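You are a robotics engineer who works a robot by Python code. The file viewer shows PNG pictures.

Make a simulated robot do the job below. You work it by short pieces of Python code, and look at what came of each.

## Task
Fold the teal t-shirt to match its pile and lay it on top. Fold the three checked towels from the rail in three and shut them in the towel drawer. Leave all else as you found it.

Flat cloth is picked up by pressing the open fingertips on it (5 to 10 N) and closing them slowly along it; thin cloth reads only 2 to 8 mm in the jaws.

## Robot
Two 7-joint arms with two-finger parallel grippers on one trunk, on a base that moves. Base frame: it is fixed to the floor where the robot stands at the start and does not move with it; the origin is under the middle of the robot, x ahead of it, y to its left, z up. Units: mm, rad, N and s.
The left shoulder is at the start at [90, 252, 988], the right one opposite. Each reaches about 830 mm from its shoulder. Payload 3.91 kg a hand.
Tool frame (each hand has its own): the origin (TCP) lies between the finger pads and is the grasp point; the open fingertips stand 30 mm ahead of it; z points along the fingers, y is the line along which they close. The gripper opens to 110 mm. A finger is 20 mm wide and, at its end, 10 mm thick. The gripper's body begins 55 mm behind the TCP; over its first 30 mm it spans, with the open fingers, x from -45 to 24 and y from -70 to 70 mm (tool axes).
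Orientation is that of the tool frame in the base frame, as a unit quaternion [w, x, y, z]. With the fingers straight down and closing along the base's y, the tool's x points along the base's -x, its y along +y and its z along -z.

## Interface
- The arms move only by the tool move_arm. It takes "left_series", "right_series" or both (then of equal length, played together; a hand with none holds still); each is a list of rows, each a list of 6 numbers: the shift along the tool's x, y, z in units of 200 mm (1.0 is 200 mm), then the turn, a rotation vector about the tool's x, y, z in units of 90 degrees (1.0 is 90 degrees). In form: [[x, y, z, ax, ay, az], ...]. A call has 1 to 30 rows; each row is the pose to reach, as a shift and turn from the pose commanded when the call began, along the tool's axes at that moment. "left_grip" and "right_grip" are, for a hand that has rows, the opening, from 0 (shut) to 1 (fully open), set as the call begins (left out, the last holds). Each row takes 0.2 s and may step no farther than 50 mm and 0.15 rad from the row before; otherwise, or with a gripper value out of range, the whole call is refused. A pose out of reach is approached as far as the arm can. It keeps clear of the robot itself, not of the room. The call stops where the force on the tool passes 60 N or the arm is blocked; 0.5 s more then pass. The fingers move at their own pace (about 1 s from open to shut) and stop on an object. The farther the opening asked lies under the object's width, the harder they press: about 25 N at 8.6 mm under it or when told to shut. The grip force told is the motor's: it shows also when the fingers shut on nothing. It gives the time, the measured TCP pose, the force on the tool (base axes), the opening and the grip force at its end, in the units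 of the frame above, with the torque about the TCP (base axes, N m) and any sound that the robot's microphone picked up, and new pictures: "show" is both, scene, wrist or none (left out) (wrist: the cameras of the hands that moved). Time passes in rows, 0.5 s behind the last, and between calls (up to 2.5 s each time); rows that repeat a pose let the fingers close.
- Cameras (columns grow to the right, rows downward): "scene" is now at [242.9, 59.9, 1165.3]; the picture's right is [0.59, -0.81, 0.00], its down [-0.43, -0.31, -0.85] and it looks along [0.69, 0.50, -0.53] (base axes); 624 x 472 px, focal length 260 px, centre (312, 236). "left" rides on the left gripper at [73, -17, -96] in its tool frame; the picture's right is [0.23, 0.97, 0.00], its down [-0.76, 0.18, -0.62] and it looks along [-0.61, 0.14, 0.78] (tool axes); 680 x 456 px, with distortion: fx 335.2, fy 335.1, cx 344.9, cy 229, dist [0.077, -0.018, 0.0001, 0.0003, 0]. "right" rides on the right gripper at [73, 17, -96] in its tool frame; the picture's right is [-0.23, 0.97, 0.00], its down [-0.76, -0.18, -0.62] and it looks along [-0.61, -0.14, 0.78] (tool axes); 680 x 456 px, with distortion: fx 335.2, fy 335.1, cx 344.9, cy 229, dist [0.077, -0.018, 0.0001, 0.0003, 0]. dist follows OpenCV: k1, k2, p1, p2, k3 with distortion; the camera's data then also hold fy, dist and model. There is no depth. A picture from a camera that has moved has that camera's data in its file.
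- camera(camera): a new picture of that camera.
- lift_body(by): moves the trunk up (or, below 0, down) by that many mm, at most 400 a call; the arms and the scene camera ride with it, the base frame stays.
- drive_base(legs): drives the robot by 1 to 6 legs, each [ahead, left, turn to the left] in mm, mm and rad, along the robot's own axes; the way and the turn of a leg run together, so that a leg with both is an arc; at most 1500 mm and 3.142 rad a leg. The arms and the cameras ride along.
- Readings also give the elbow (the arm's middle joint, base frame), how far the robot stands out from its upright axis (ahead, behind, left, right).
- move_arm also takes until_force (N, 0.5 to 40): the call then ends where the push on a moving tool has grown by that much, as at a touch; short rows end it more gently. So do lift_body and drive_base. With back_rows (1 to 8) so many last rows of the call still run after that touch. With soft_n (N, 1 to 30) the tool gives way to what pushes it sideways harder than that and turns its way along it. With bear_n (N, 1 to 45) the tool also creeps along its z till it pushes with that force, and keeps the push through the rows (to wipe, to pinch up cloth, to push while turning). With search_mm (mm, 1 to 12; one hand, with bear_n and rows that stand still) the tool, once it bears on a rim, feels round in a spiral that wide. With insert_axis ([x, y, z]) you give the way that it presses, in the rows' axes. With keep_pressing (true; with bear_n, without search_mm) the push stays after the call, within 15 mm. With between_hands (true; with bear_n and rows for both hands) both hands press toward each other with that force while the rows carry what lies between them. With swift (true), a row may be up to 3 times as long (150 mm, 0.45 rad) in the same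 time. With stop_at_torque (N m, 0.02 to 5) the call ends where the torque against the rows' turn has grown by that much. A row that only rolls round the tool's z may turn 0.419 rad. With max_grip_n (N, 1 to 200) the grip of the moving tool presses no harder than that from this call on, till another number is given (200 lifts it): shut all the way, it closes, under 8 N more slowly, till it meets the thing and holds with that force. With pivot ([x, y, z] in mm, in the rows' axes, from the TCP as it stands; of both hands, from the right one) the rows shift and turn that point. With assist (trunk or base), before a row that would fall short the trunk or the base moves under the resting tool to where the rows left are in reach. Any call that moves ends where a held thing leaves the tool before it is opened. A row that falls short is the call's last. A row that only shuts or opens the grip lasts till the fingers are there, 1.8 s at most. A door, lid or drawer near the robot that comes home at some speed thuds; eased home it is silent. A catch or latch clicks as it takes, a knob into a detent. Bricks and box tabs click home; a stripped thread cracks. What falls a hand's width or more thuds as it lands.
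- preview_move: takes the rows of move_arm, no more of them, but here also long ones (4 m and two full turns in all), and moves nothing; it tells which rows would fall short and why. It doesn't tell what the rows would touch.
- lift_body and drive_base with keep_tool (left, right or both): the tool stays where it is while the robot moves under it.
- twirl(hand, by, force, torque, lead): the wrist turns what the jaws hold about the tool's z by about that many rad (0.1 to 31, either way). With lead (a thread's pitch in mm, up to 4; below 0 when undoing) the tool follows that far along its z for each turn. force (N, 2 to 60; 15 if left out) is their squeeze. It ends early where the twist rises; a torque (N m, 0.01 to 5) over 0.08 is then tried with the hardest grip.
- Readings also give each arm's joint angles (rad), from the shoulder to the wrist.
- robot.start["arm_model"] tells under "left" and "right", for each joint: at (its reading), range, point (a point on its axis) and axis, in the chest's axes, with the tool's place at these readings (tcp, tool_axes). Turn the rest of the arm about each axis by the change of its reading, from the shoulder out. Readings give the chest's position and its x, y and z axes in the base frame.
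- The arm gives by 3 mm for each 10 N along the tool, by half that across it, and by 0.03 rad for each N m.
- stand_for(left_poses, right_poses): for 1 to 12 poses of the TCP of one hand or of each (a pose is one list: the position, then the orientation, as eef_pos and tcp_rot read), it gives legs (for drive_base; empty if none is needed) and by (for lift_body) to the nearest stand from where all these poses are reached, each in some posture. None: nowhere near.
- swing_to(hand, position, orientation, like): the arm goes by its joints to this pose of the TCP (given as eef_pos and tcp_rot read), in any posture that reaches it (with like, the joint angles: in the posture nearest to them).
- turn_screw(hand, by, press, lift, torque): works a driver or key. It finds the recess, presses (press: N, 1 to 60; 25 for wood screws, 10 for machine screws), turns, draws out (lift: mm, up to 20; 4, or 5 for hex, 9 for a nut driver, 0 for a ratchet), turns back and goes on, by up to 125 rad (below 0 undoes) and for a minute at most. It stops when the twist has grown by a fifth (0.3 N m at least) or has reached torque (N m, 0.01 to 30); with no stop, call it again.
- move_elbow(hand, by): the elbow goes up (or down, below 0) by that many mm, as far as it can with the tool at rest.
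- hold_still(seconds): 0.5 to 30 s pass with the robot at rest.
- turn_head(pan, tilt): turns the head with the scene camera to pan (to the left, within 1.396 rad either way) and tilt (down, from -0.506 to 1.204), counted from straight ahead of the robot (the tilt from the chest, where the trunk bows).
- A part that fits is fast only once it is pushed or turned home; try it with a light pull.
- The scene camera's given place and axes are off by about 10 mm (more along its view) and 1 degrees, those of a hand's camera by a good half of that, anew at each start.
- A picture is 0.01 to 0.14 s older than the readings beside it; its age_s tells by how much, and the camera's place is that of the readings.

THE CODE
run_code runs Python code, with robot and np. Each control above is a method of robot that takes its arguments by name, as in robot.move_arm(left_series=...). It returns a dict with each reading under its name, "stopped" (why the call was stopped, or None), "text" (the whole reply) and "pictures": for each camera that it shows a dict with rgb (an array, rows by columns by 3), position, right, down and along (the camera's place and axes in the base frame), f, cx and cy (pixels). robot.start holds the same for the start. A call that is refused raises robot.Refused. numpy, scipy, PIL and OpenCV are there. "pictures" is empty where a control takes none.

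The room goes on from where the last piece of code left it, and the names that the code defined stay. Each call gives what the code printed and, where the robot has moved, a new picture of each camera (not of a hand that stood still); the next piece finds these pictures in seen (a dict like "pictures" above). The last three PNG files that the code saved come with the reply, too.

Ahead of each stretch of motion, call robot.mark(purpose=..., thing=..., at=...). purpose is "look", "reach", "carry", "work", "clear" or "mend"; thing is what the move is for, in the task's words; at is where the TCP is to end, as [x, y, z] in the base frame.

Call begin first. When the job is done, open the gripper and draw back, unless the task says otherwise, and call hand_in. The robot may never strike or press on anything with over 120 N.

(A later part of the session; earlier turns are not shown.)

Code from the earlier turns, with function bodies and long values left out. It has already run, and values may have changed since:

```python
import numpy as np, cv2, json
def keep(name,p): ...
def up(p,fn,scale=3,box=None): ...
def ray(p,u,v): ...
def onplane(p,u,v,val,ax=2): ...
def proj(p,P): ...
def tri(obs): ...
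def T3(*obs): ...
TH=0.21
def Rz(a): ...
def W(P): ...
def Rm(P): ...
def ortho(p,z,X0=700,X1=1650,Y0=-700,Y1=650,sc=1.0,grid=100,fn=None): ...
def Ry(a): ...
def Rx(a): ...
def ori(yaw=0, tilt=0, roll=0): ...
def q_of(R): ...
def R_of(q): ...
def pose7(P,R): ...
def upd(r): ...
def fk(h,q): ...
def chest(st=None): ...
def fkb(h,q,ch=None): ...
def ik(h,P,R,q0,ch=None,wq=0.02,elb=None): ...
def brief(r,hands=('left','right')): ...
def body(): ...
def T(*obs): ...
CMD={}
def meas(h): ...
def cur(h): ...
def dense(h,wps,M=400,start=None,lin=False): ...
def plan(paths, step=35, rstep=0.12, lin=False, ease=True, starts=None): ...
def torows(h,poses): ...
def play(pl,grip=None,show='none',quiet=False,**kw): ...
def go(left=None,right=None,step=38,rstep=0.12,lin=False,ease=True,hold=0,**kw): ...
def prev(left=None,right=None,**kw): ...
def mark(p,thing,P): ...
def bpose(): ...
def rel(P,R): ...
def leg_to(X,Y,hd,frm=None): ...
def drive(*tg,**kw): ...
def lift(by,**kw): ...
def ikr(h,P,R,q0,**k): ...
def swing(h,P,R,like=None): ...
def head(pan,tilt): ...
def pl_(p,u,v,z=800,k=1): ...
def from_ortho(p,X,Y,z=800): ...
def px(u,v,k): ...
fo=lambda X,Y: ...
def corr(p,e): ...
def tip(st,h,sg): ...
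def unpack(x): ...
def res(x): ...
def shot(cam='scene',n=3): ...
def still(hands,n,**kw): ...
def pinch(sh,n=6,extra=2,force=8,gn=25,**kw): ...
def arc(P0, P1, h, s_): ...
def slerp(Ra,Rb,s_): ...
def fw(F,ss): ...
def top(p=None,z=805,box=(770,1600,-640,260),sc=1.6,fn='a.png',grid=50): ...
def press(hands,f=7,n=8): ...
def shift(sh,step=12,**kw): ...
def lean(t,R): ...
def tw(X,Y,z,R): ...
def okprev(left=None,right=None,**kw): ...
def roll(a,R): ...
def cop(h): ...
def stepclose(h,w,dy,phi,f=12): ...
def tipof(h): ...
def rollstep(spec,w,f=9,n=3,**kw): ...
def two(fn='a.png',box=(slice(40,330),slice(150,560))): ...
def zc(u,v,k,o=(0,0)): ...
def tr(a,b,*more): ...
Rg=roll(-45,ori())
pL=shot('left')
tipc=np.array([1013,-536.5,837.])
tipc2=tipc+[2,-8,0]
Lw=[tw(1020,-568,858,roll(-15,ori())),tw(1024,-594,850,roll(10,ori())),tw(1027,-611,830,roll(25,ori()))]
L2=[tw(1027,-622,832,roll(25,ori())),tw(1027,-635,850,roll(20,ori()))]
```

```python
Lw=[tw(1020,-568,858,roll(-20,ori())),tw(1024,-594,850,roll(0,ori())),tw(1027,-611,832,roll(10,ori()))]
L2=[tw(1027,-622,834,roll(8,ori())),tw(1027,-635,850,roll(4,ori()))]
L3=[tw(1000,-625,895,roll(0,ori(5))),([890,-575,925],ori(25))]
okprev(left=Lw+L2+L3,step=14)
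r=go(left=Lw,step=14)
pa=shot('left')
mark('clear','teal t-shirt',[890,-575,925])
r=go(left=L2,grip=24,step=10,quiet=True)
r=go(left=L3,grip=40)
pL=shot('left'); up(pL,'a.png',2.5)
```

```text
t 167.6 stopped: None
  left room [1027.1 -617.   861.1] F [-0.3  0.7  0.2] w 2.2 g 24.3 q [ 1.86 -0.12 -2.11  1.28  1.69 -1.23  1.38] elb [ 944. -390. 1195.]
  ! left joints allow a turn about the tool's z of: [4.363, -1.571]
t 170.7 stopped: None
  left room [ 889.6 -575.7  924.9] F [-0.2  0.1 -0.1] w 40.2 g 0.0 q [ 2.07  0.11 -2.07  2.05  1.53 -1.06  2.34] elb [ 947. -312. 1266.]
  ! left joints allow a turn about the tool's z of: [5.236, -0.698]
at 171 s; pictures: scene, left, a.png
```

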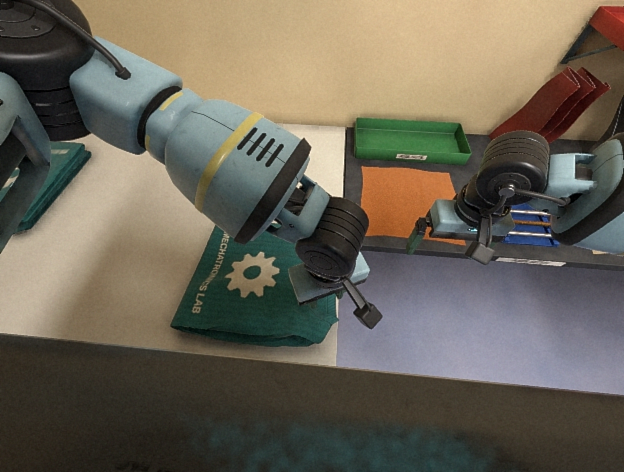

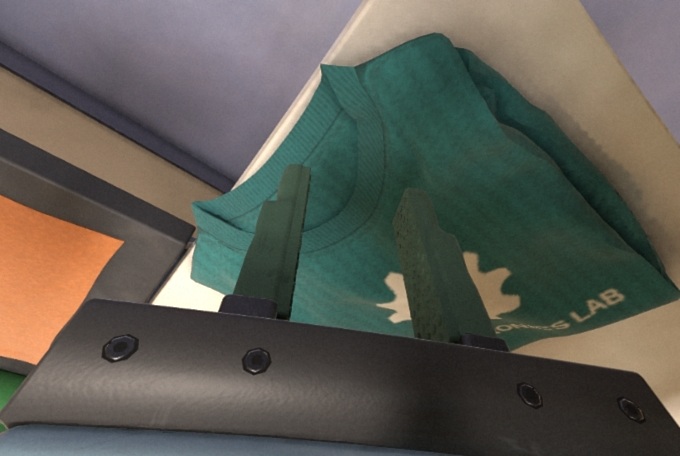

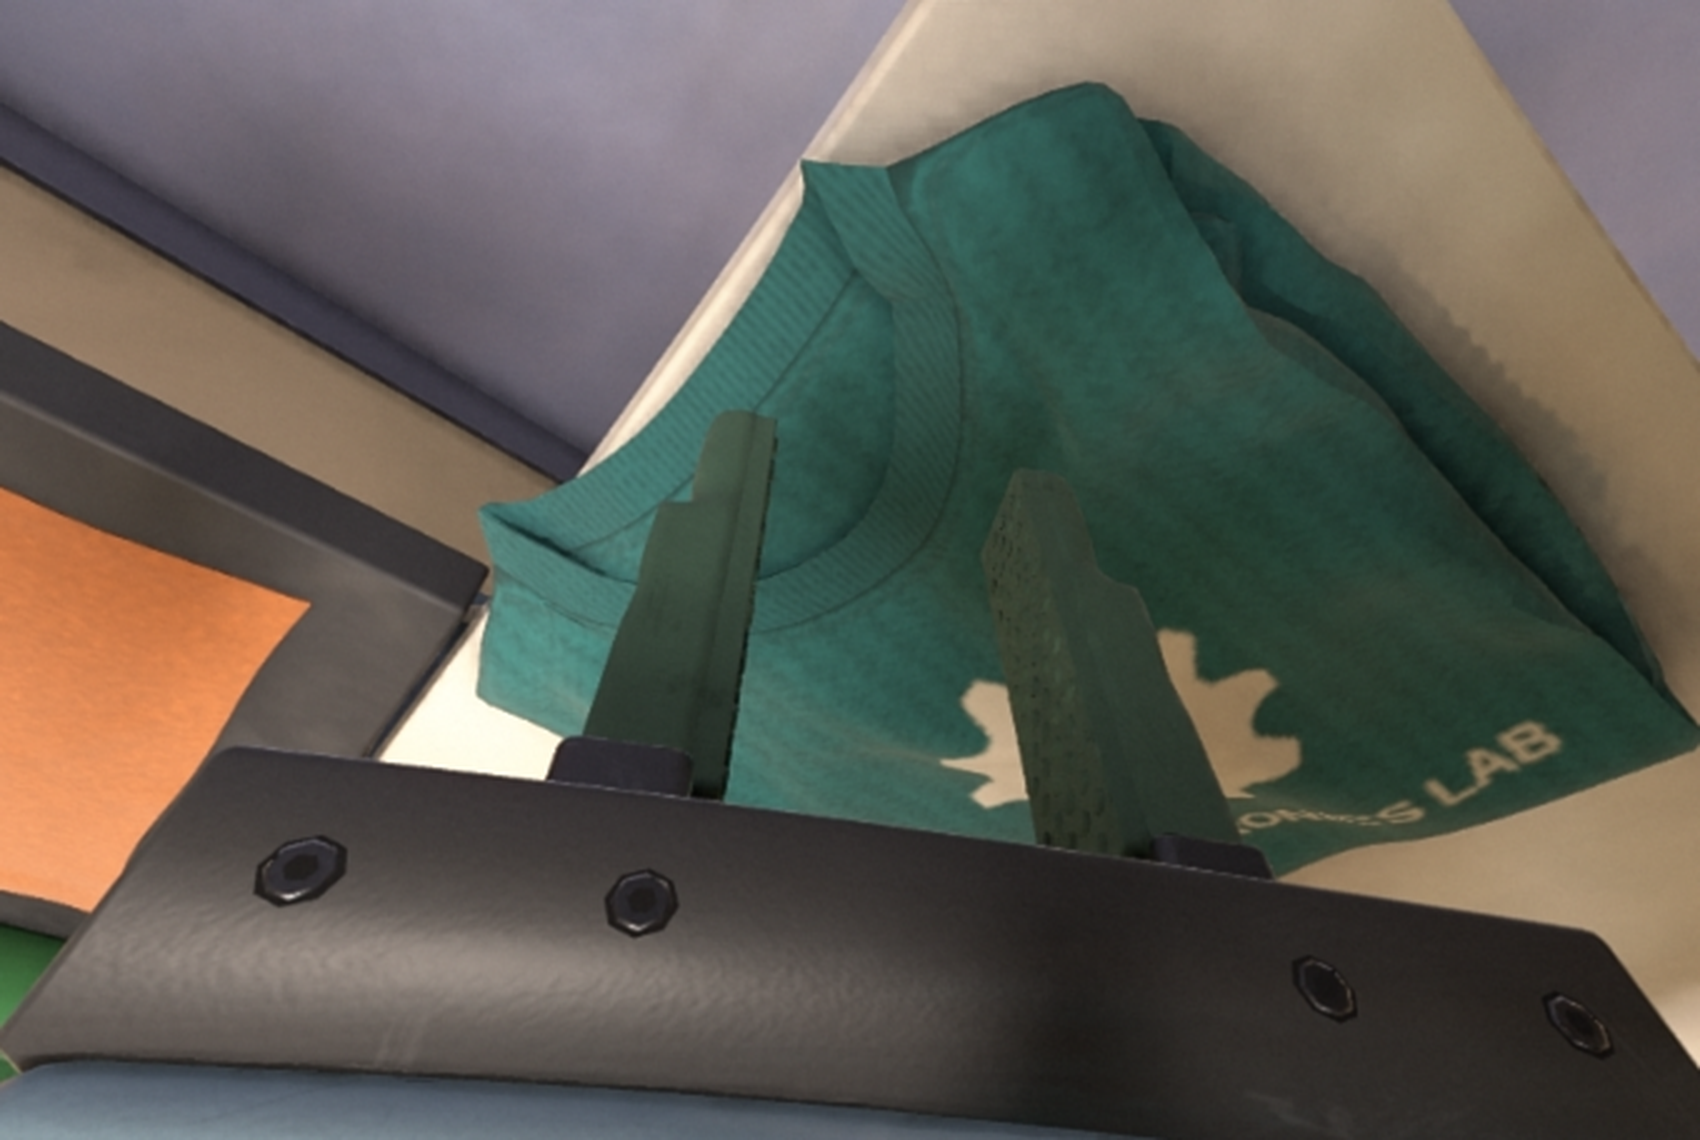

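```python
mark('reach','teal t-shirt',[870,-400,850])
r=drive((560,-400,0))
Lw=[([870,-400,885],ori())]; Rw=[([1078,-400,885],ori())]
Rw=[([1065,-480,925],ori())]+Rw; Lw=[([870,-402,910],ori(10))]+Lw
okprev(left=Lw,right=Rw)
r=go(left=Lw,right=Rw,grip=110)
def rigid(P,R,c0,c1,ang,k):
    Q=Rz(np.radians(ang*k)); c0=np.r_[c0,0];c1=np.r_[c1,0]
    return (c0+(c1-c0)*k+Q@(P-c0),Q@R)
c0=np.array([973,-440.]);c1=np.array([885,-300.])
ks=np.linspace(0,1,7)[1:]
prev(left=[rigid(np.array([870,-400,845.]),ori(),c0,c1,-90,k) for k in ks],right=[rigid(np.array([1078,-400,845.]),ori(),c0,c1,-90,k) for k in ks])
```

```text
t 172.7 stopped: None
  left room [ 868.9 -397.1  925.4] F [-0.3 -0.   0.1] w 40.2 g 0.0 q [ 2.07  0.12 -2.07  2.05  1.53 -1.06  2.33] elb [ 926. -135. 1266.]
  right room [ 978.2 -611.4  951.2] F [-0.8  0.3 -0.2] w 109.8 g 0.1 q [ 1.64  0.86 -1.52  2.02 -1.76  1.52 -1.98] elb [ 829. -883. 1160.]
base room [ 559. -398.    0.] -0.003 chest [ 576. -397. 1220.] pitch 17.3 out [470.0, 280.0, 340.0, 550.0] [-469.0, 45.0] [0.099, 1.0]
t 174.8 stopped: None
  left room [ 870.1 -401.9  884.5] F [-0.2 -0.4  0.2] w 110.0 g 0.1 q [ 2.    0.07 -2.14  1.99  1.46 -1.01  1.92] elb [ 929. -149. 1241.]
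  right room [1078.  -402.   884.6] F [-0.4 -0.2 -0.5] w 109.8 g 0.0 q [ 1.59  0.12 -1.56  1.22 -1.83  1.45 -2.04] elb [ 916. -662. 1119.]
  ! left joints allow a turn about the tool's z of: [4.887, -1.047]
  ! right joints allow a turn about the tool's z of: [5.411, -0.873]
15 rows: every row is in reach
at 175 s; pictures: scene, right, left
```

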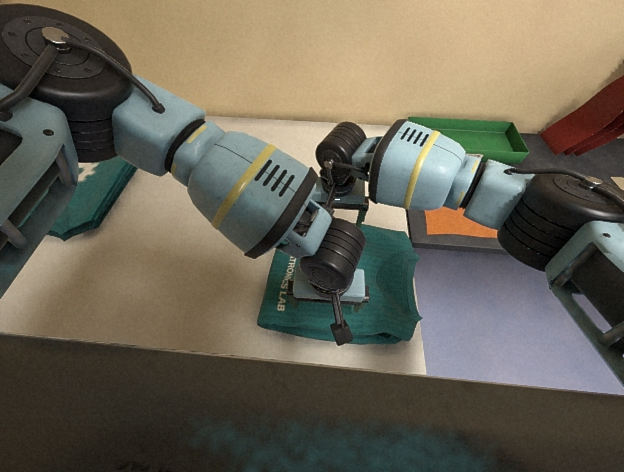

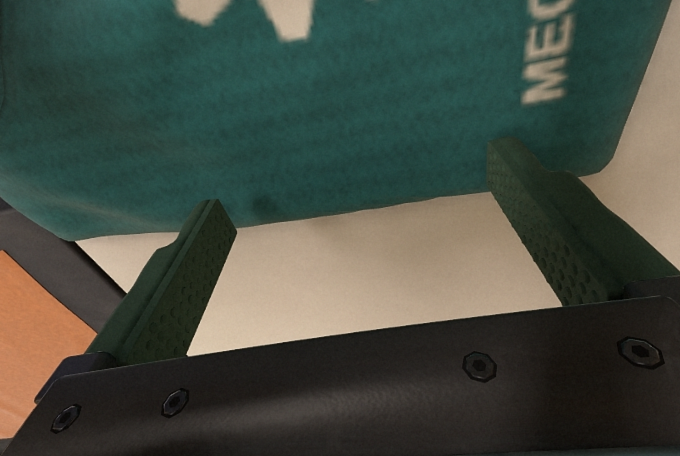

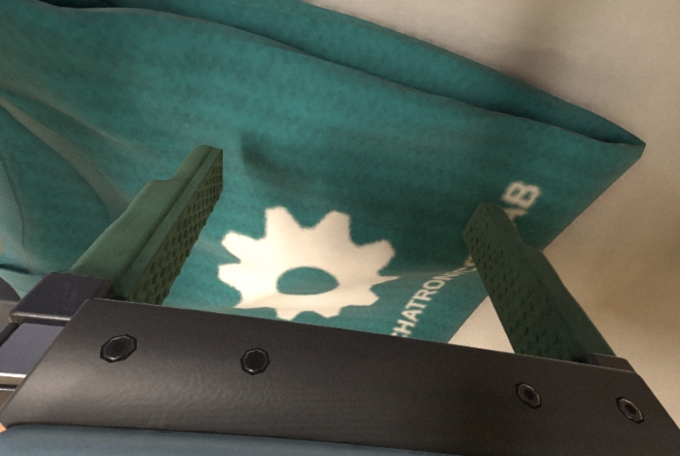

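```python
r=go(left=[([870,-400,856],None)],right=[([1078,-400,852],None)],step=15,quiet=True)
r=press(('left','right'),4,9); print(cop('left'),cop('right'))
PL0,PR0=meas('left')[0],meas('right')[0]
mark('work','teal t-shirt',rigid(PL0,ori(),c0,c1,-90,1)[0])
ks=np.linspace(0,0.34,4)[1:]
r=go(left=[rigid(PL0,ori(),c0,c1,-90,k) for k in ks],right=[rigid(PR0,ori(),c0,c1,-90,k) for k in ks],step=16,rstep=0.075,bear_n=4)
p=top(box=(700,1250,-680,-50),sc=1.6,fn='b.png',z=815)
```

```text
t 178.0 stopped: None
  left room [ 869.6 -401.6  847.7] F [ 0.1 -0.   1.2] w 110.0 g 0.1 q [ 1.92  0.05 -2.18  1.94  1.38 -0.98  1.93] elb [ 931. -155. 1213.]
  right room [1078.4 -401.9  841.8] F [-0.3  0.3  1.9] w 109.7 g 0.0 q [ 1.53  0.09 -1.59  1.13 -1.86  1.38 -2.07] elb [ 910. -653. 1099.]
  ! left joints allow a turn about the tool's z of: [4.887, -1.745]
  ! right joints allow a turn about the tool's z of: [5.411, -0.873]
(-34.914400112063134, 1.2) (-22.118706066467634, 1.9)
t 180.1 stopped: None
  left room [ 873.8 -306.8  841.5] F [ 0.2 -0.9  1.5] w 110.0 g 0.1 q [ 2.    0.27 -2.35  2.11  1.26 -0.88  1.37] elb [ 923.  -79. 1235.]
  right room [1053.9 -413.4  839.2] F [0.4 0.7 3.9] w 109.6 g 0.0 q [ 1.49  0.17 -1.57  1.29 -1.92  1.41 -1.46] elb [ 905. -678. 1088.]
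  ! left joints allow a turn about the tool's z of: [4.363, -1.745]
  ! right joints allow a turn about the tool's z of: [4.887, -1.571]
at 180 s; pictures: scene, right, left, b.png
```

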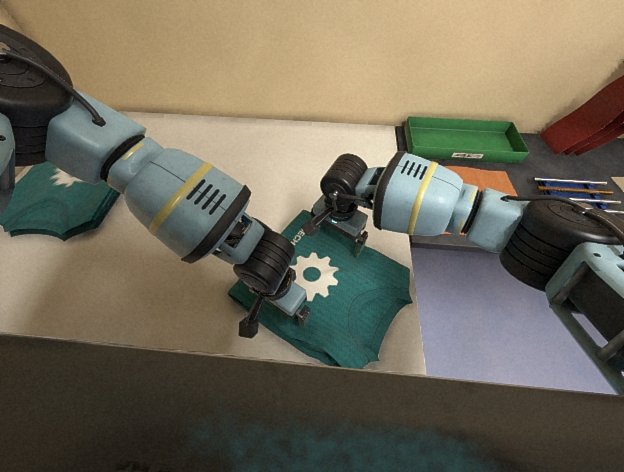

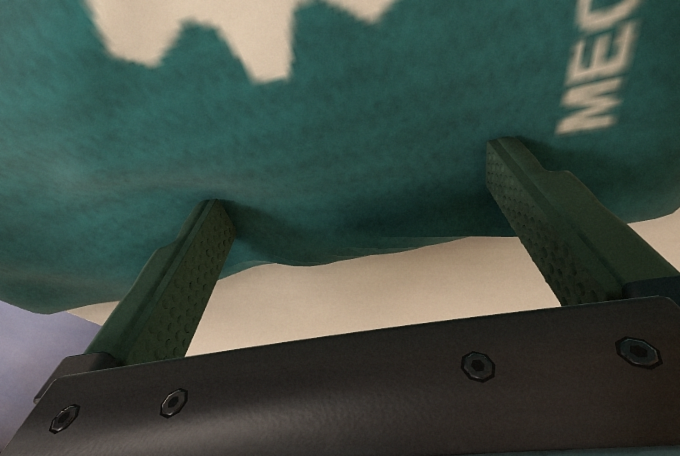

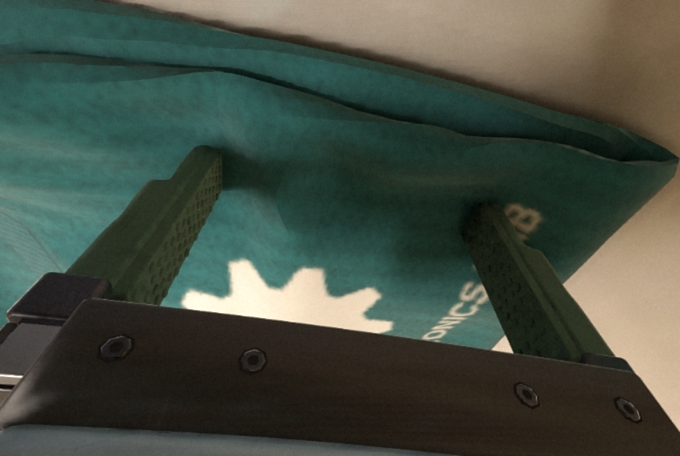

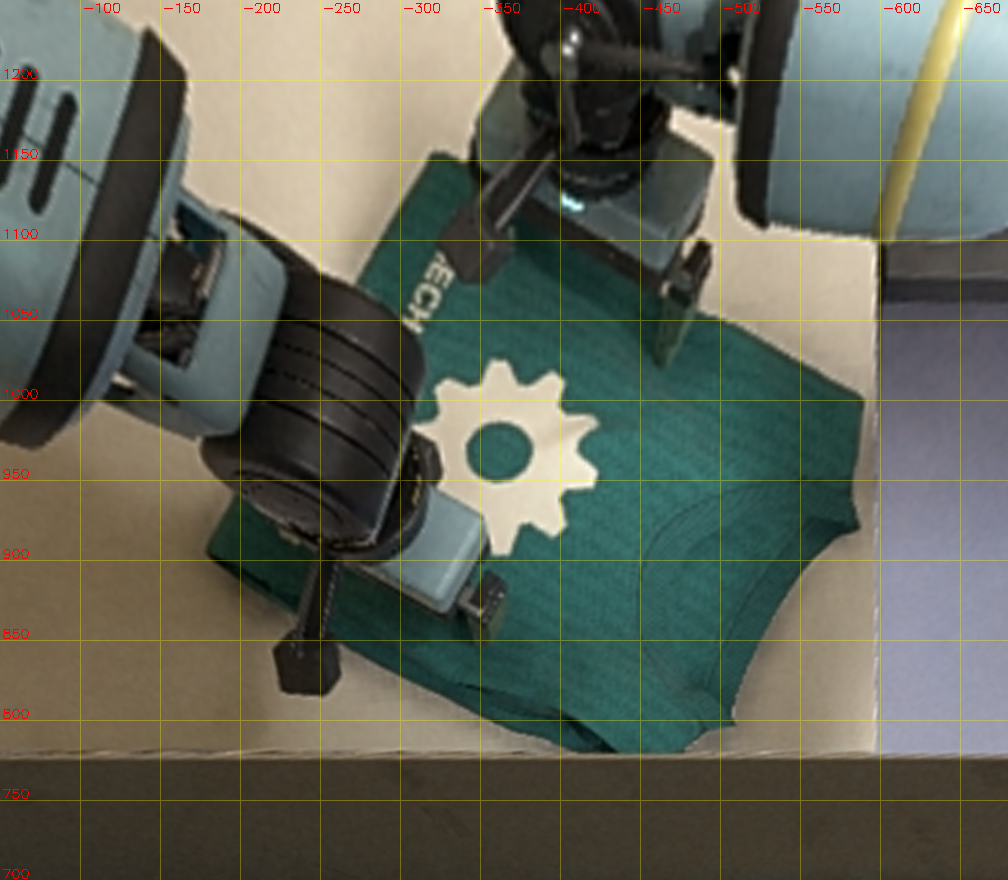

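```python
def planar(h,P0,ks):
    z=meas(h)[0][2]; CMD[h]=(np.r_[CMD[h][0][:2],z],CMD[h][1])
    return [(np.r_[rigid(P0,ori(),c0,c1,-92,k)[0][:2],z],rigid(P0,ori(),c0,c1,-92,k)[1]) for k in ks]
ks=np.linspace(0.34,1,6)[1:]
r=go(left=planar('left',PL0,ks),right=planar('right',PR0,ks),step=18,rstep=0.085,bear_n=4)
p=top(box=(700,1250,-600,0),sc=1.6,fn='b.png',z=815)
```

```text
t 183.8 stopped: None
  left room [ 927.  -198.4  838.5] F [-0.3 -2.2  3.7] w 110.0 g 0.0 q [ 2.15  0.48 -2.58  2.05  1.36 -0.69 -0.06] elb [ 896.   -9. 1270.]
  right room [ 920.2 -406.5  840.8] F [0.5 0.4 4. ] w 109.4 g 0.1 q [ 1.31  0.27 -1.51  1.8  -2.13  1.59 -0.03] elb [ 874. -713. 1038.]
  ! left joints allow a turn about the tool's z of: [2.967, -3.142]
  ! right joints allow a turn about the tool's z of: [3.491, -3.142]
at 184 s; pictures: scene, right, left, b.png
```

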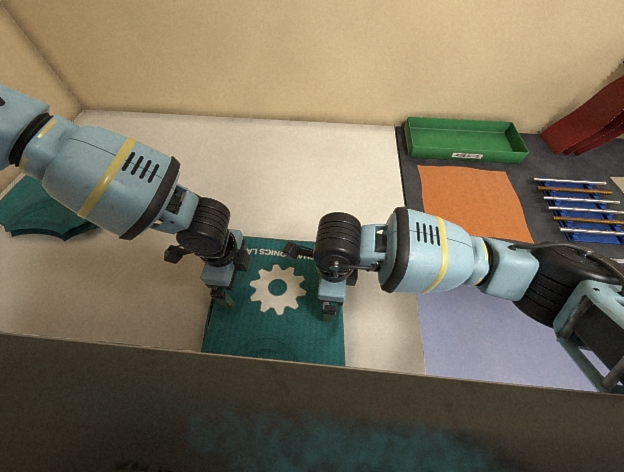

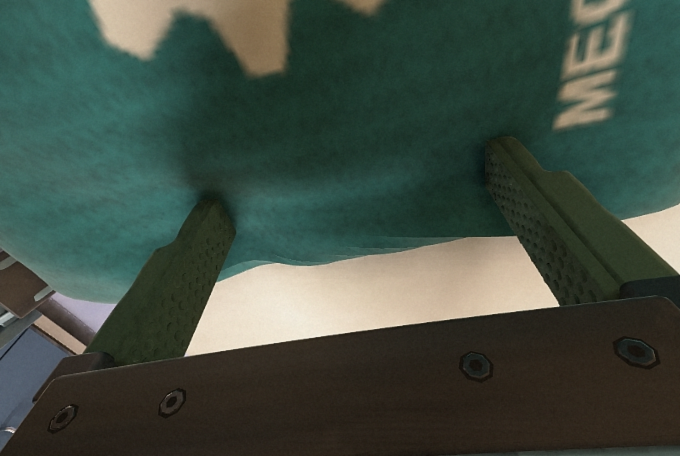

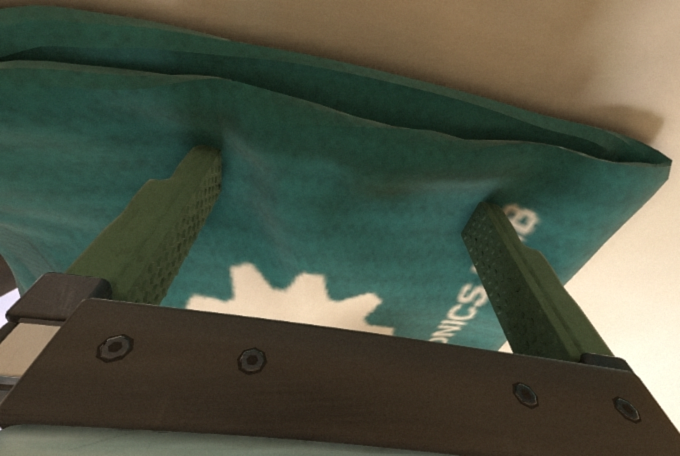

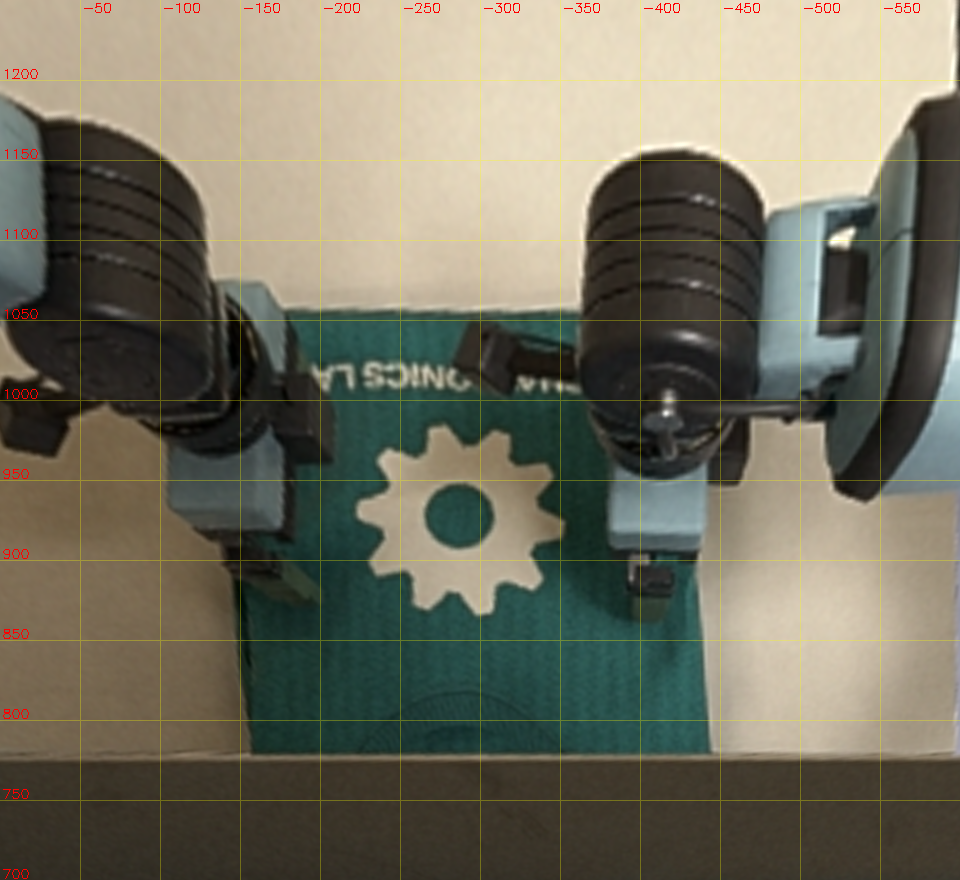

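```python
mark('clear','teal t-shirt',[927,-198,930])
for h in('left','right'): CMD[h]=(meas(h)[0],CMD[h][1])
r=go(left=[([925,-196,880],None),([905,-150,940],ori(-45))],right=[([920,-408,880],None),([905,-480,940],ori(-45))],step=30)
pS=top(box=(700,1250,-600,0),sc=1.6,fn='b.png',z=815)
def chest_at(X,Y,hd,z=1220):
    x=np.interp(z,[1000,1066,1220,1265],[74,61,18,0]); pt=np.radians(np.interp(z,[1000,1066,1220,1265],[36.4,32.6,17.4,10]))
    return W(np.array([X,Y,z])+Rz(np.radians(hd))@[x,0,0]), Rz(TH+np.radians(hd))@Ry(pt)
PSI=28
def Rc(th): return Ry(np.radians(th))@Rz(np.radians(PSI))@lean(90,ori(90))
print(Rc(0).round(2))
seq=[((313,-537,28),[((740,-293,815),8),((772,-293,812),8),((800,-293,1000),25),((950,-293,1120),35)]),((700,-20,35),[((1100,200,1150),35),((1365,362,1125),35),((1230,362,1010),35),((1078,362,850),30),((1010,330,860),30)])]
for h,dy,q in(('left',85,[0.3,0.1,0,1.6,0,-0.3,1.5]),('right',-85,[0.3,0.1,0,1.6,0,-0.3,-1.5])):
    for st,ws in seq:
        for (x,y,z),th in ws:
            q,e,er,pts=ikr(h,*tw(x,y+dy,z,Rc(th)),q,ch=chest_at(*st)); print(h,(x,y+dy,z),q.round(2),round(e),round(er,2),'elb',pts[3].round(),'wr',pts[5].round())
```

```text
t 186.8 stopped: None
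  left room [ 904.8 -150.   939.5] F [0.1 0.1 0.3] w 110.0 g 0.1 q [ 2.11  0.99 -2.15  2.29  1.41 -1.2   0.51] elb [ 800.  116. 1245.]
  right room [ 903.7 -479.7  938.2] F [-0.7 -0.3  0.4] w 109.8 g 0.1 q [ 1.51  0.51 -1.47  2.13 -1.88  1.66 -0.77] elb [ 881. -788. 1107.]
  ! left joints allow a turn about the tool's z of: [3.491, -2.443]
  ! right joints allow a turn about the tool's z of: [3.84, -2.269]
[[ 0.47 -0.    0.88]
 [-0.88 -0.    0.47]
 [-0.   -1.   -0.  ]]
left (740, -208, 815) [ 0.23 -0.05 -0.45  1.59 -1.43 -0.46  2.89] 0 0.0 elb [ 242. -322.  881.] wr [ 548. -311.  842.]
left (772, -208, 812) [ 0.32 -0.08 -0.45  1.47 -1.46 -0.47  2.94] 0 0.0 elb [ 274. -319.  884.] wr [ 580. -311.  839.]
left (800, -208, 1000) [ 0.65 -0.09 -0.56  1.91 -0.54 -1.24  1.9 ] 0 0.0 elb [ 369. -275.  912.] wr [ 624. -311. 1082.]
left (950, -208, 1120) [ 1.31 -0.35 -0.42  1.19 -0.41 -1.36  1.83] 0 0.0 elb [ 529. -277. 1072.] wr [ 791. -311. 1231.]
left (1100, 285, 1150) [ 0.99 -0.26 -0.64  2.15 -0.42 -1.95  1.63] 0 0.0 elb [824. 248. 984.] wr [ 941.  182. 1261.]
left (1365, 447, 1125) [ 1.67 -0.32 -0.37  0.5  -0.17 -0.92  1.79] 0 0.0 elb [ 907.  293. 1179.] wr [1206.  344. 1236.]
left (1230, 447, 1010) [ 1.01 -0.05 -0.45  1.49 -0.17 -1.2   1.71] 0 0.0 elb [798. 318. 980.] wr [1071.  344. 1121.]
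left (1078, 447, 850) [ 0.42  0.18 -0.4   1.82 -0.25 -0.83  1.82] 0 0.0 elb [612. 287. 890.] wr [910. 344. 947.]
left (1010, 415, 860) [ 0.22  0.25 -0.38  2.08 -0.28 -0.88  1.82] 0 0.0 elb [545. 265. 887.] wr [842. 312. 957.]
right (740, -378, 815) [ 0.11  0.06 -0.67  1.73 -1.49 -0.67 -0.03] 0 0.0 elb [ 428. -763.  882.] wr [ 548. -481.  842.]
right (772, -378, 812) [ 0.17  0.07 -0.63  1.69 -1.44 -0.63 -0.04] 0 0.0 elb [ 448. -757.  881.] wr [ 580. -481.  839.]
right (800, -378, 1000) [ 0.51  0.1  -0.64  2.24 -0.45 -1.34 -0.81] 0 0.0 elb [ 551. -714.  893.] wr [ 624. -481. 1082.]
right (950, -378, 1120) [ 1.04  0.08 -0.3   1.91  0.06 -1.58 -0.99] 0 0.0 elb [ 689. -642.  988.] wr [ 791. -481. 1231.]
right (1100, 115, 1150) [ 0.73 -0.38 -0.61  2.49 -0.81 -1.99 -1.25] 25 0.08 elb [915.  -6. 948.] wr [ 941.   45. 1252.]
right (1365, 277, 1125) [ 1.17 -0.24 -0.09  1.53 -0.29 -1.38 -1.13] 0 0.0 elb [1044.   14. 1027.] wr [1206.  174. 1236.]
right (1230, 277, 1010) [ 0.7  -0.3  -0.37  1.84 -0.5  -1.32 -0.96] 0 0.0 elb [934. -31. 935.] wr [1071.  174. 1121.]
right (1078, 277, 850) [ 0.3  -0.2  -0.75  1.71 -0.97 -1.05 -0.42] 0 0.0 elb [ 842. -122.  892.] wr [910. 174. 947.]
right (1010, 245, 860) [ 0.14 -0.18 -0.88  1.85 -1.1  -1.13 -0.39] 0 0.0 elb [ 800. -157.  892.] wr [842. 142. 957.]
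at 187 s; pictures: scene, right, left, b.png
```

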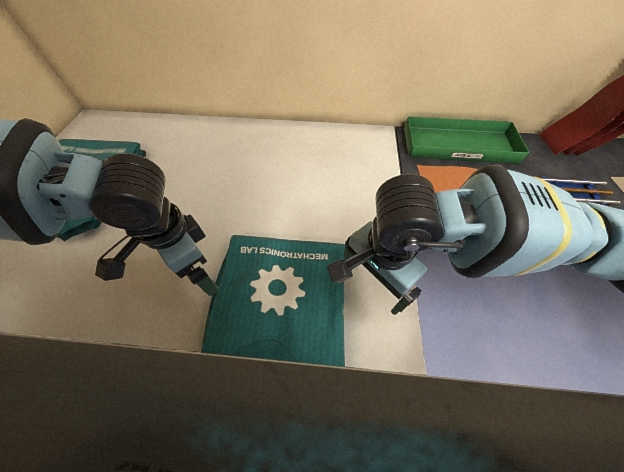

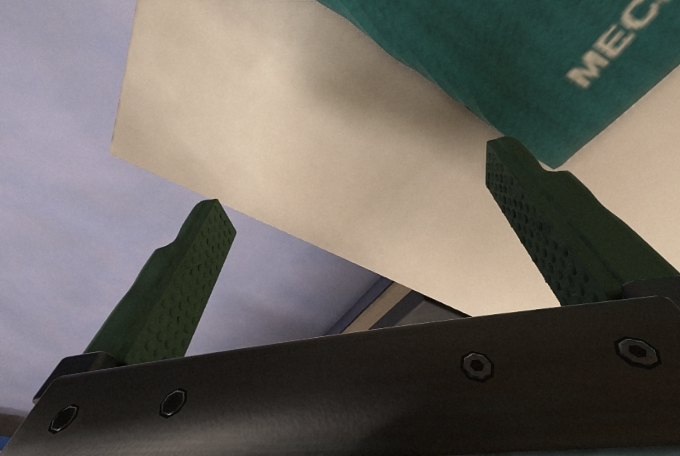

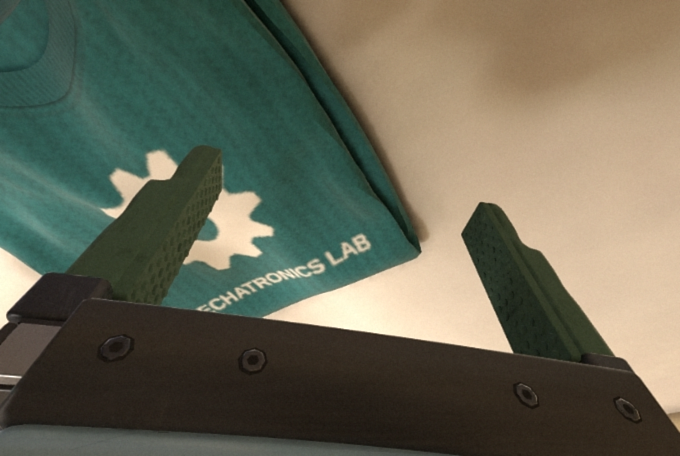

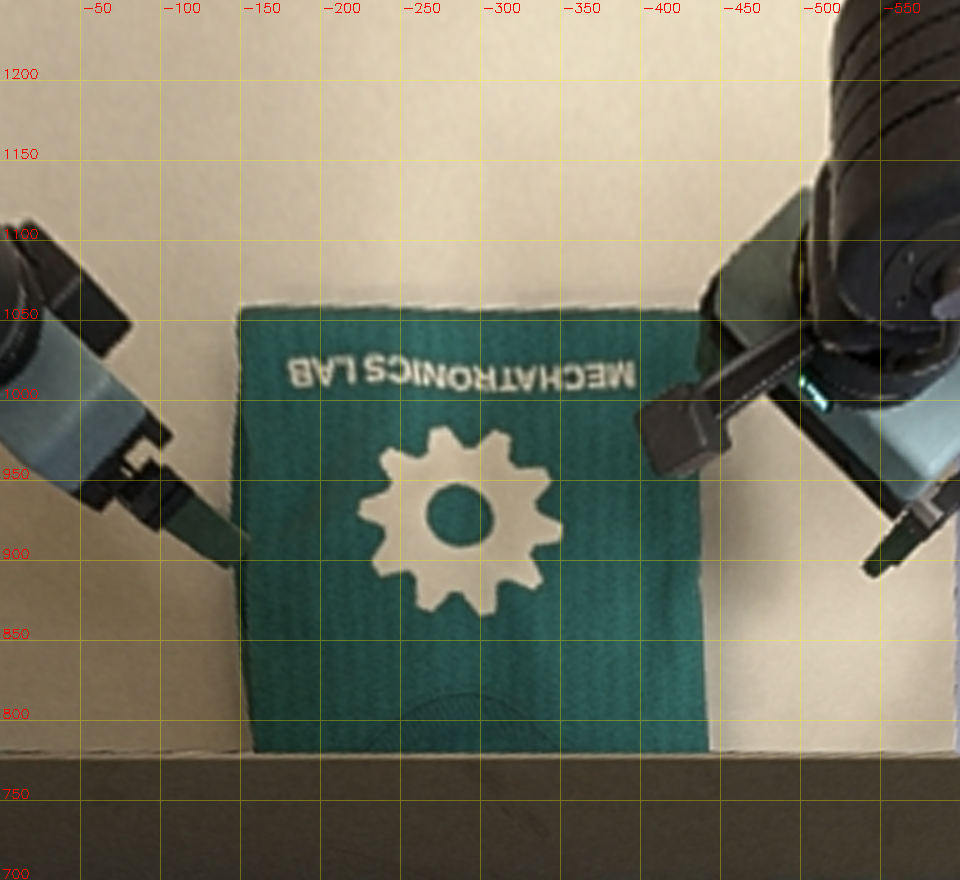

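```python
PSI=35
def Rc(th): return Ry(np.radians(th))@Rz(np.radians(PSI))@lean(90,ori(-90))
seq=[((330,-560,30),[((700,-293,850),15),((735,-293,812),5),((768,-293,810),5),((800,-293,1000),25),((900,-293,1120),35)]),((690,-40,30),[((1200,250,1150),35),((1365,362,1125),35),((1230,362,1010),35),((1074,362,850),30),((1010,330,860),30)])]
for h,dy,q0s in(('left',100,[[0.3,0.4,-0.4,1.6,0,-0.3,-1.2]]),('right',-100,[[0.6,0.8,-0.9,1.8,-2.2,0.8,0.5],[0.3,0.5,-0.6,1.6,0,-0.4,1.6]])):
  for q in q0s:
    for st,ws in seq:
        for (x,y,z),th in ws:
            q,e,er,pts=ikr(h,*tw(x,y+dy,z,Rc(th)),q,ch=chest_at(*st)); print(h,(x,y+dy,z),q.round(2),round(e),round(er,2),'elb',pts[3].round(),'wr',pts[5].round())
    print()
```

```text
left (700, -193, 850) [ 0.03 -0.38 -0.13  1.87 -0.8  -0.28 -1.32] 0 0.0 elb [ 252. -461.  910.] wr [ 526. -319.  897.]
left (735, -193, 812) [ 0.24 -0.03 -0.45  1.54 -1.61 -0.53 -0.02] 0 0.0 elb [ 252. -341.  881.] wr [ 555. -319.  828.]
left (768, -193, 810) [ 0.33 -0.07 -0.45  1.42 -1.64 -0.55  0.01] 0 0.0 elb [ 286. -337.  884.] wr [ 588. -319.  826.]
left (800, -193, 1000) [ 0.66 -0.07 -0.57  1.89 -0.62 -1.25 -1.2 ] 0 0.0 elb [ 376. -289.  913.] wr [ 637. -319. 1076.]
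left (900, -193, 1120) [ 1.17 -0.29 -0.46  1.46 -0.5  -1.49 -1.37] 0 0.0 elb [ 513. -288. 1031.] wr [ 752. -319. 1223.]
left (1200, 350, 1150) [ 1.12 -0.22 -0.42  1.74 -0.46 -1.65 -1.51] 0 0.0 elb [ 859.  249. 1014.] wr [1052.  224. 1253.]
left (1365, 462, 1125) [ 1.68 -0.24 -0.3   0.46 -0.36 -0.91 -1.26] 0 0.0 elb [ 918.  280. 1179.] wr [1217.  336. 1228.]
left (1230, 462, 1010) [ 1.   -0.02 -0.35  1.47 -0.32 -1.19 -1.41] 0 0.0 elb [808. 300. 977.] wr [1082.  336. 1113.]
left (1074, 462, 850) [ 0.39  0.17 -0.27  1.8  -0.4  -0.83 -1.26] 0 0.0 elb [622. 267. 888.] wr [918. 336. 940.]
left (1010, 430, 860) [ 0.19  0.2  -0.26  2.05 -0.43 -0.88 -1.26] 0 0.0 elb [558. 244. 885.] wr [854. 304. 950.]

right (700, -393, 850) [ 1.74 -0.2  -2.55  1.99 -2.84  1.97  1.24] 16 0.15 elb [ 721. -530. 1146.] wr [ 510. -488.  923.]
right (735, -393, 812) [ 1.63 -0.18 -2.55  1.78 -2.84  1.95  1.11] 28 0.3 elb [ 717. -539. 1111.] wr [ 528. -460.  880.]
right (768, -393, 810) [ 1.66 -0.14 -2.55  1.74 -2.84  1.87  1.1 ] 29 0.33 elb [ 729. -549. 1119.] wr [ 559. -453.  880.]
right (800, -393, 1000) [ 2.34  0.08 -2.55  2.3  -2.84  1.49  1.3 ] 4 0.04 elb [ 761. -615. 1342.] wr [ 632. -511. 1081.]
right (900, -393, 1120) [ 2.7   0.43 -2.55  2.15 -2.66  0.8   1.  ] 0 0.0 elb [ 747. -752. 1426.] wr [ 752. -519. 1223.]
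right (1200, 150, 1150) [ 2.8   0.31 -2.44  2.23 -2.48  0.88  1.02] 0 0.0 elb [1075. -207. 1458.] wr [1052.   24. 1253.]
right (1365, 262, 1125) [ 2.47  0.1  -2.55  1.41 -2.32  0.45  0.73] 0 0.0 elb [1108. -110. 1379.] wr [1217.  136. 1228.]
right (1230, 262, 1010) [ 2.31  0.04 -2.43  1.76 -2.65  0.93  1.1 ] 0 0.0 elb [1115.  -78. 1334.] wr [1082.  136. 1113.]
right (1074, 262, 850) [ 1.88 -0.32 -2.52  1.69 -2.77  1.43  1.3 ] 0 0.0 elb [1057.   20. 1190.] wr [918. 136. 940.]
right (1010, 230, 860) [ 1.86 -0.38 -2.47  1.85 -2.72  1.64  1.34] 0 0.0 elb [1040.   33. 1186.] wr [854. 104. 950.]

right (700, -393, 850) [-0.29 -0.38 -0.35  1.99 -0.74 -0.15  1.96] 0 0.0 elb [ 294. -718.  945.] wr [ 526. -519.  897.]
right (735, -393, 812) [-0.16 -0.38 -0.19  1.74 -0.29  0.17  1.48] 0 0.0 elb [ 328. -703.  926.] wr [ 555. -519.  828.]
right (768, -393, 810) [-0.07 -0.34 -0.16  1.7  -0.27  0.13  1.51] 0 0.0 elb [ 355. -702.  913.] wr [ 588. -519.  826.]
right (800, -393, 1000) [ 0.18 -0.38 -0.31  2.31 -0.31 -1.03  1.66] 0 0.0 elb [ 414. -650.  907.] wr [ 637. -519. 1076.]
right (900, -393, 1120) [ 0.85 -0.38 -0.02  2.15 -0.18 -1.62  1.68] 0 0.0 elb [ 587. -559.  966.] wr [ 752. -519. 1223.]
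right (1200, 150, 1150) [ 0.86 -0.38 -0.24  2.23 -0.29 -1.76  1.84] 0 0.0 elb [945. -33. 970.] wr [1052.   24. 1253.]
right (1365, 262, 1125) [ 1.2  -0.3  -0.06  1.41 -0.15 -1.24  1.92] 0 0.0 elb [1029.  -19. 1039.] wr [1217.  136. 1228.]
right (1230, 262, 1010) [ 0.7  -0.37 -0.32  1.76 -0.35 -1.17  2.04] 0 0.0 elb [910. -55. 942.] wr [1082.  136. 1113.]
right (1074, 262, 850) [ 0.2  -0.32 -0.63  1.69 -0.87 -0.75  2.49] 0 0.0 elb [ 782. -139.  902.] wr [918. 136. 940.]
right (1010, 230, 860) [ 0.01 -0.29 -0.74  1.85 -1.   -0.78  2.52] 0 0.0 elb [ 731. -176.  907.] wr [854. 104. 950.]
at 187 s; pictures: none, as the robot has not moved
```

```python
def RcL(th): return Ry(np.radians(th))@Rz(np.radians(PSI))@lean(90,ori(-90))
def RcR(th): return Ry(np.radians(th))@Rz(np.radians(PSI))@lean(90,ori(90))
mark('reach','teal t-shirt',[740,-215,812])
r=drive((190,-660,np.radians(32)))
pS=shot(); up(pS,'a.png',3)
b,a=bpose(); fwd=np.array([np.cos(a),np.sin(a),0])
TL=tw(*(np.array([768,-198,812])-260*fwd),RcL(5)); TR=tw(*(np.array([768,-388,812])-260*fwd),RcR(5))
print(TL[0],TR[0])
prev(left=[TL]);prev(right=[TR])
for h,Tt,q0 in(('left',TL,[0.1,0.2,-0.4,1.7,-0.5,-0.3,-1.0]),('right',TR,[0.0,0.1,-0.4,1.7,-0.4,-0.2,-1.2])):
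    q,e,er,pts=ikr(h,*Tt,q0); print(h,q.round(2),e,er,pts[3].round())
```

```text
t 189.4 stopped: None
  left room [ 347.1 -262.   940.1] F [-0.1  0.   0.7] w 110.0 g 0.1 q [ 2.11  0.98 -2.15  2.29  1.41 -1.2   0.51] elb [ 119.  -89. 1245.]
  right room [ 519.2 -544.1  938.2] F [-0.2 -0.3 -0.1] w 109.8 g 0.0 q [ 1.51  0.51 -1.47  2.13 -1.89  1.67 -0.76] elb [ 662. -817. 1107.]
base room [ 181. -656.    0.] 0.548 chest [ 197. -646. 1220.] pitch 17.3 out [410.0, 280.0, 590.0, 450.0] [-469.0, 46.0] [0.098, 1.0]
[ 521.5912227  -350.66238836  814.14181415] [ 521.5912227  -540.66238836  814.14181415]
16 rows: every row is in reach
25 rows: right hand would fall short: row 18, 19, 20, 21, 22, 23, 24, 25 (row 18: joint 3, 6 at its end (1 is at the shoulder); short by 4.0 mm and 0.087 rad; another posture of the arm reaches the last pose; with assist the robot looks for a place from which the rows are in reach)
left [ 0.21  0.11 -0.7   1.64 -1.52 -0.77 -0.02] 0.0003505692148546523 4.295772606901165e-06 [  66. -412.  880.]
right [ 0.    0.26 -0.8   1.84 -1.64 -0.77  0.15] 0.00042301396102182665 5.2146141540851525e-06 [ 314. -946.  895.]
at 189 s; pictures: scene, right, left, a.png
```

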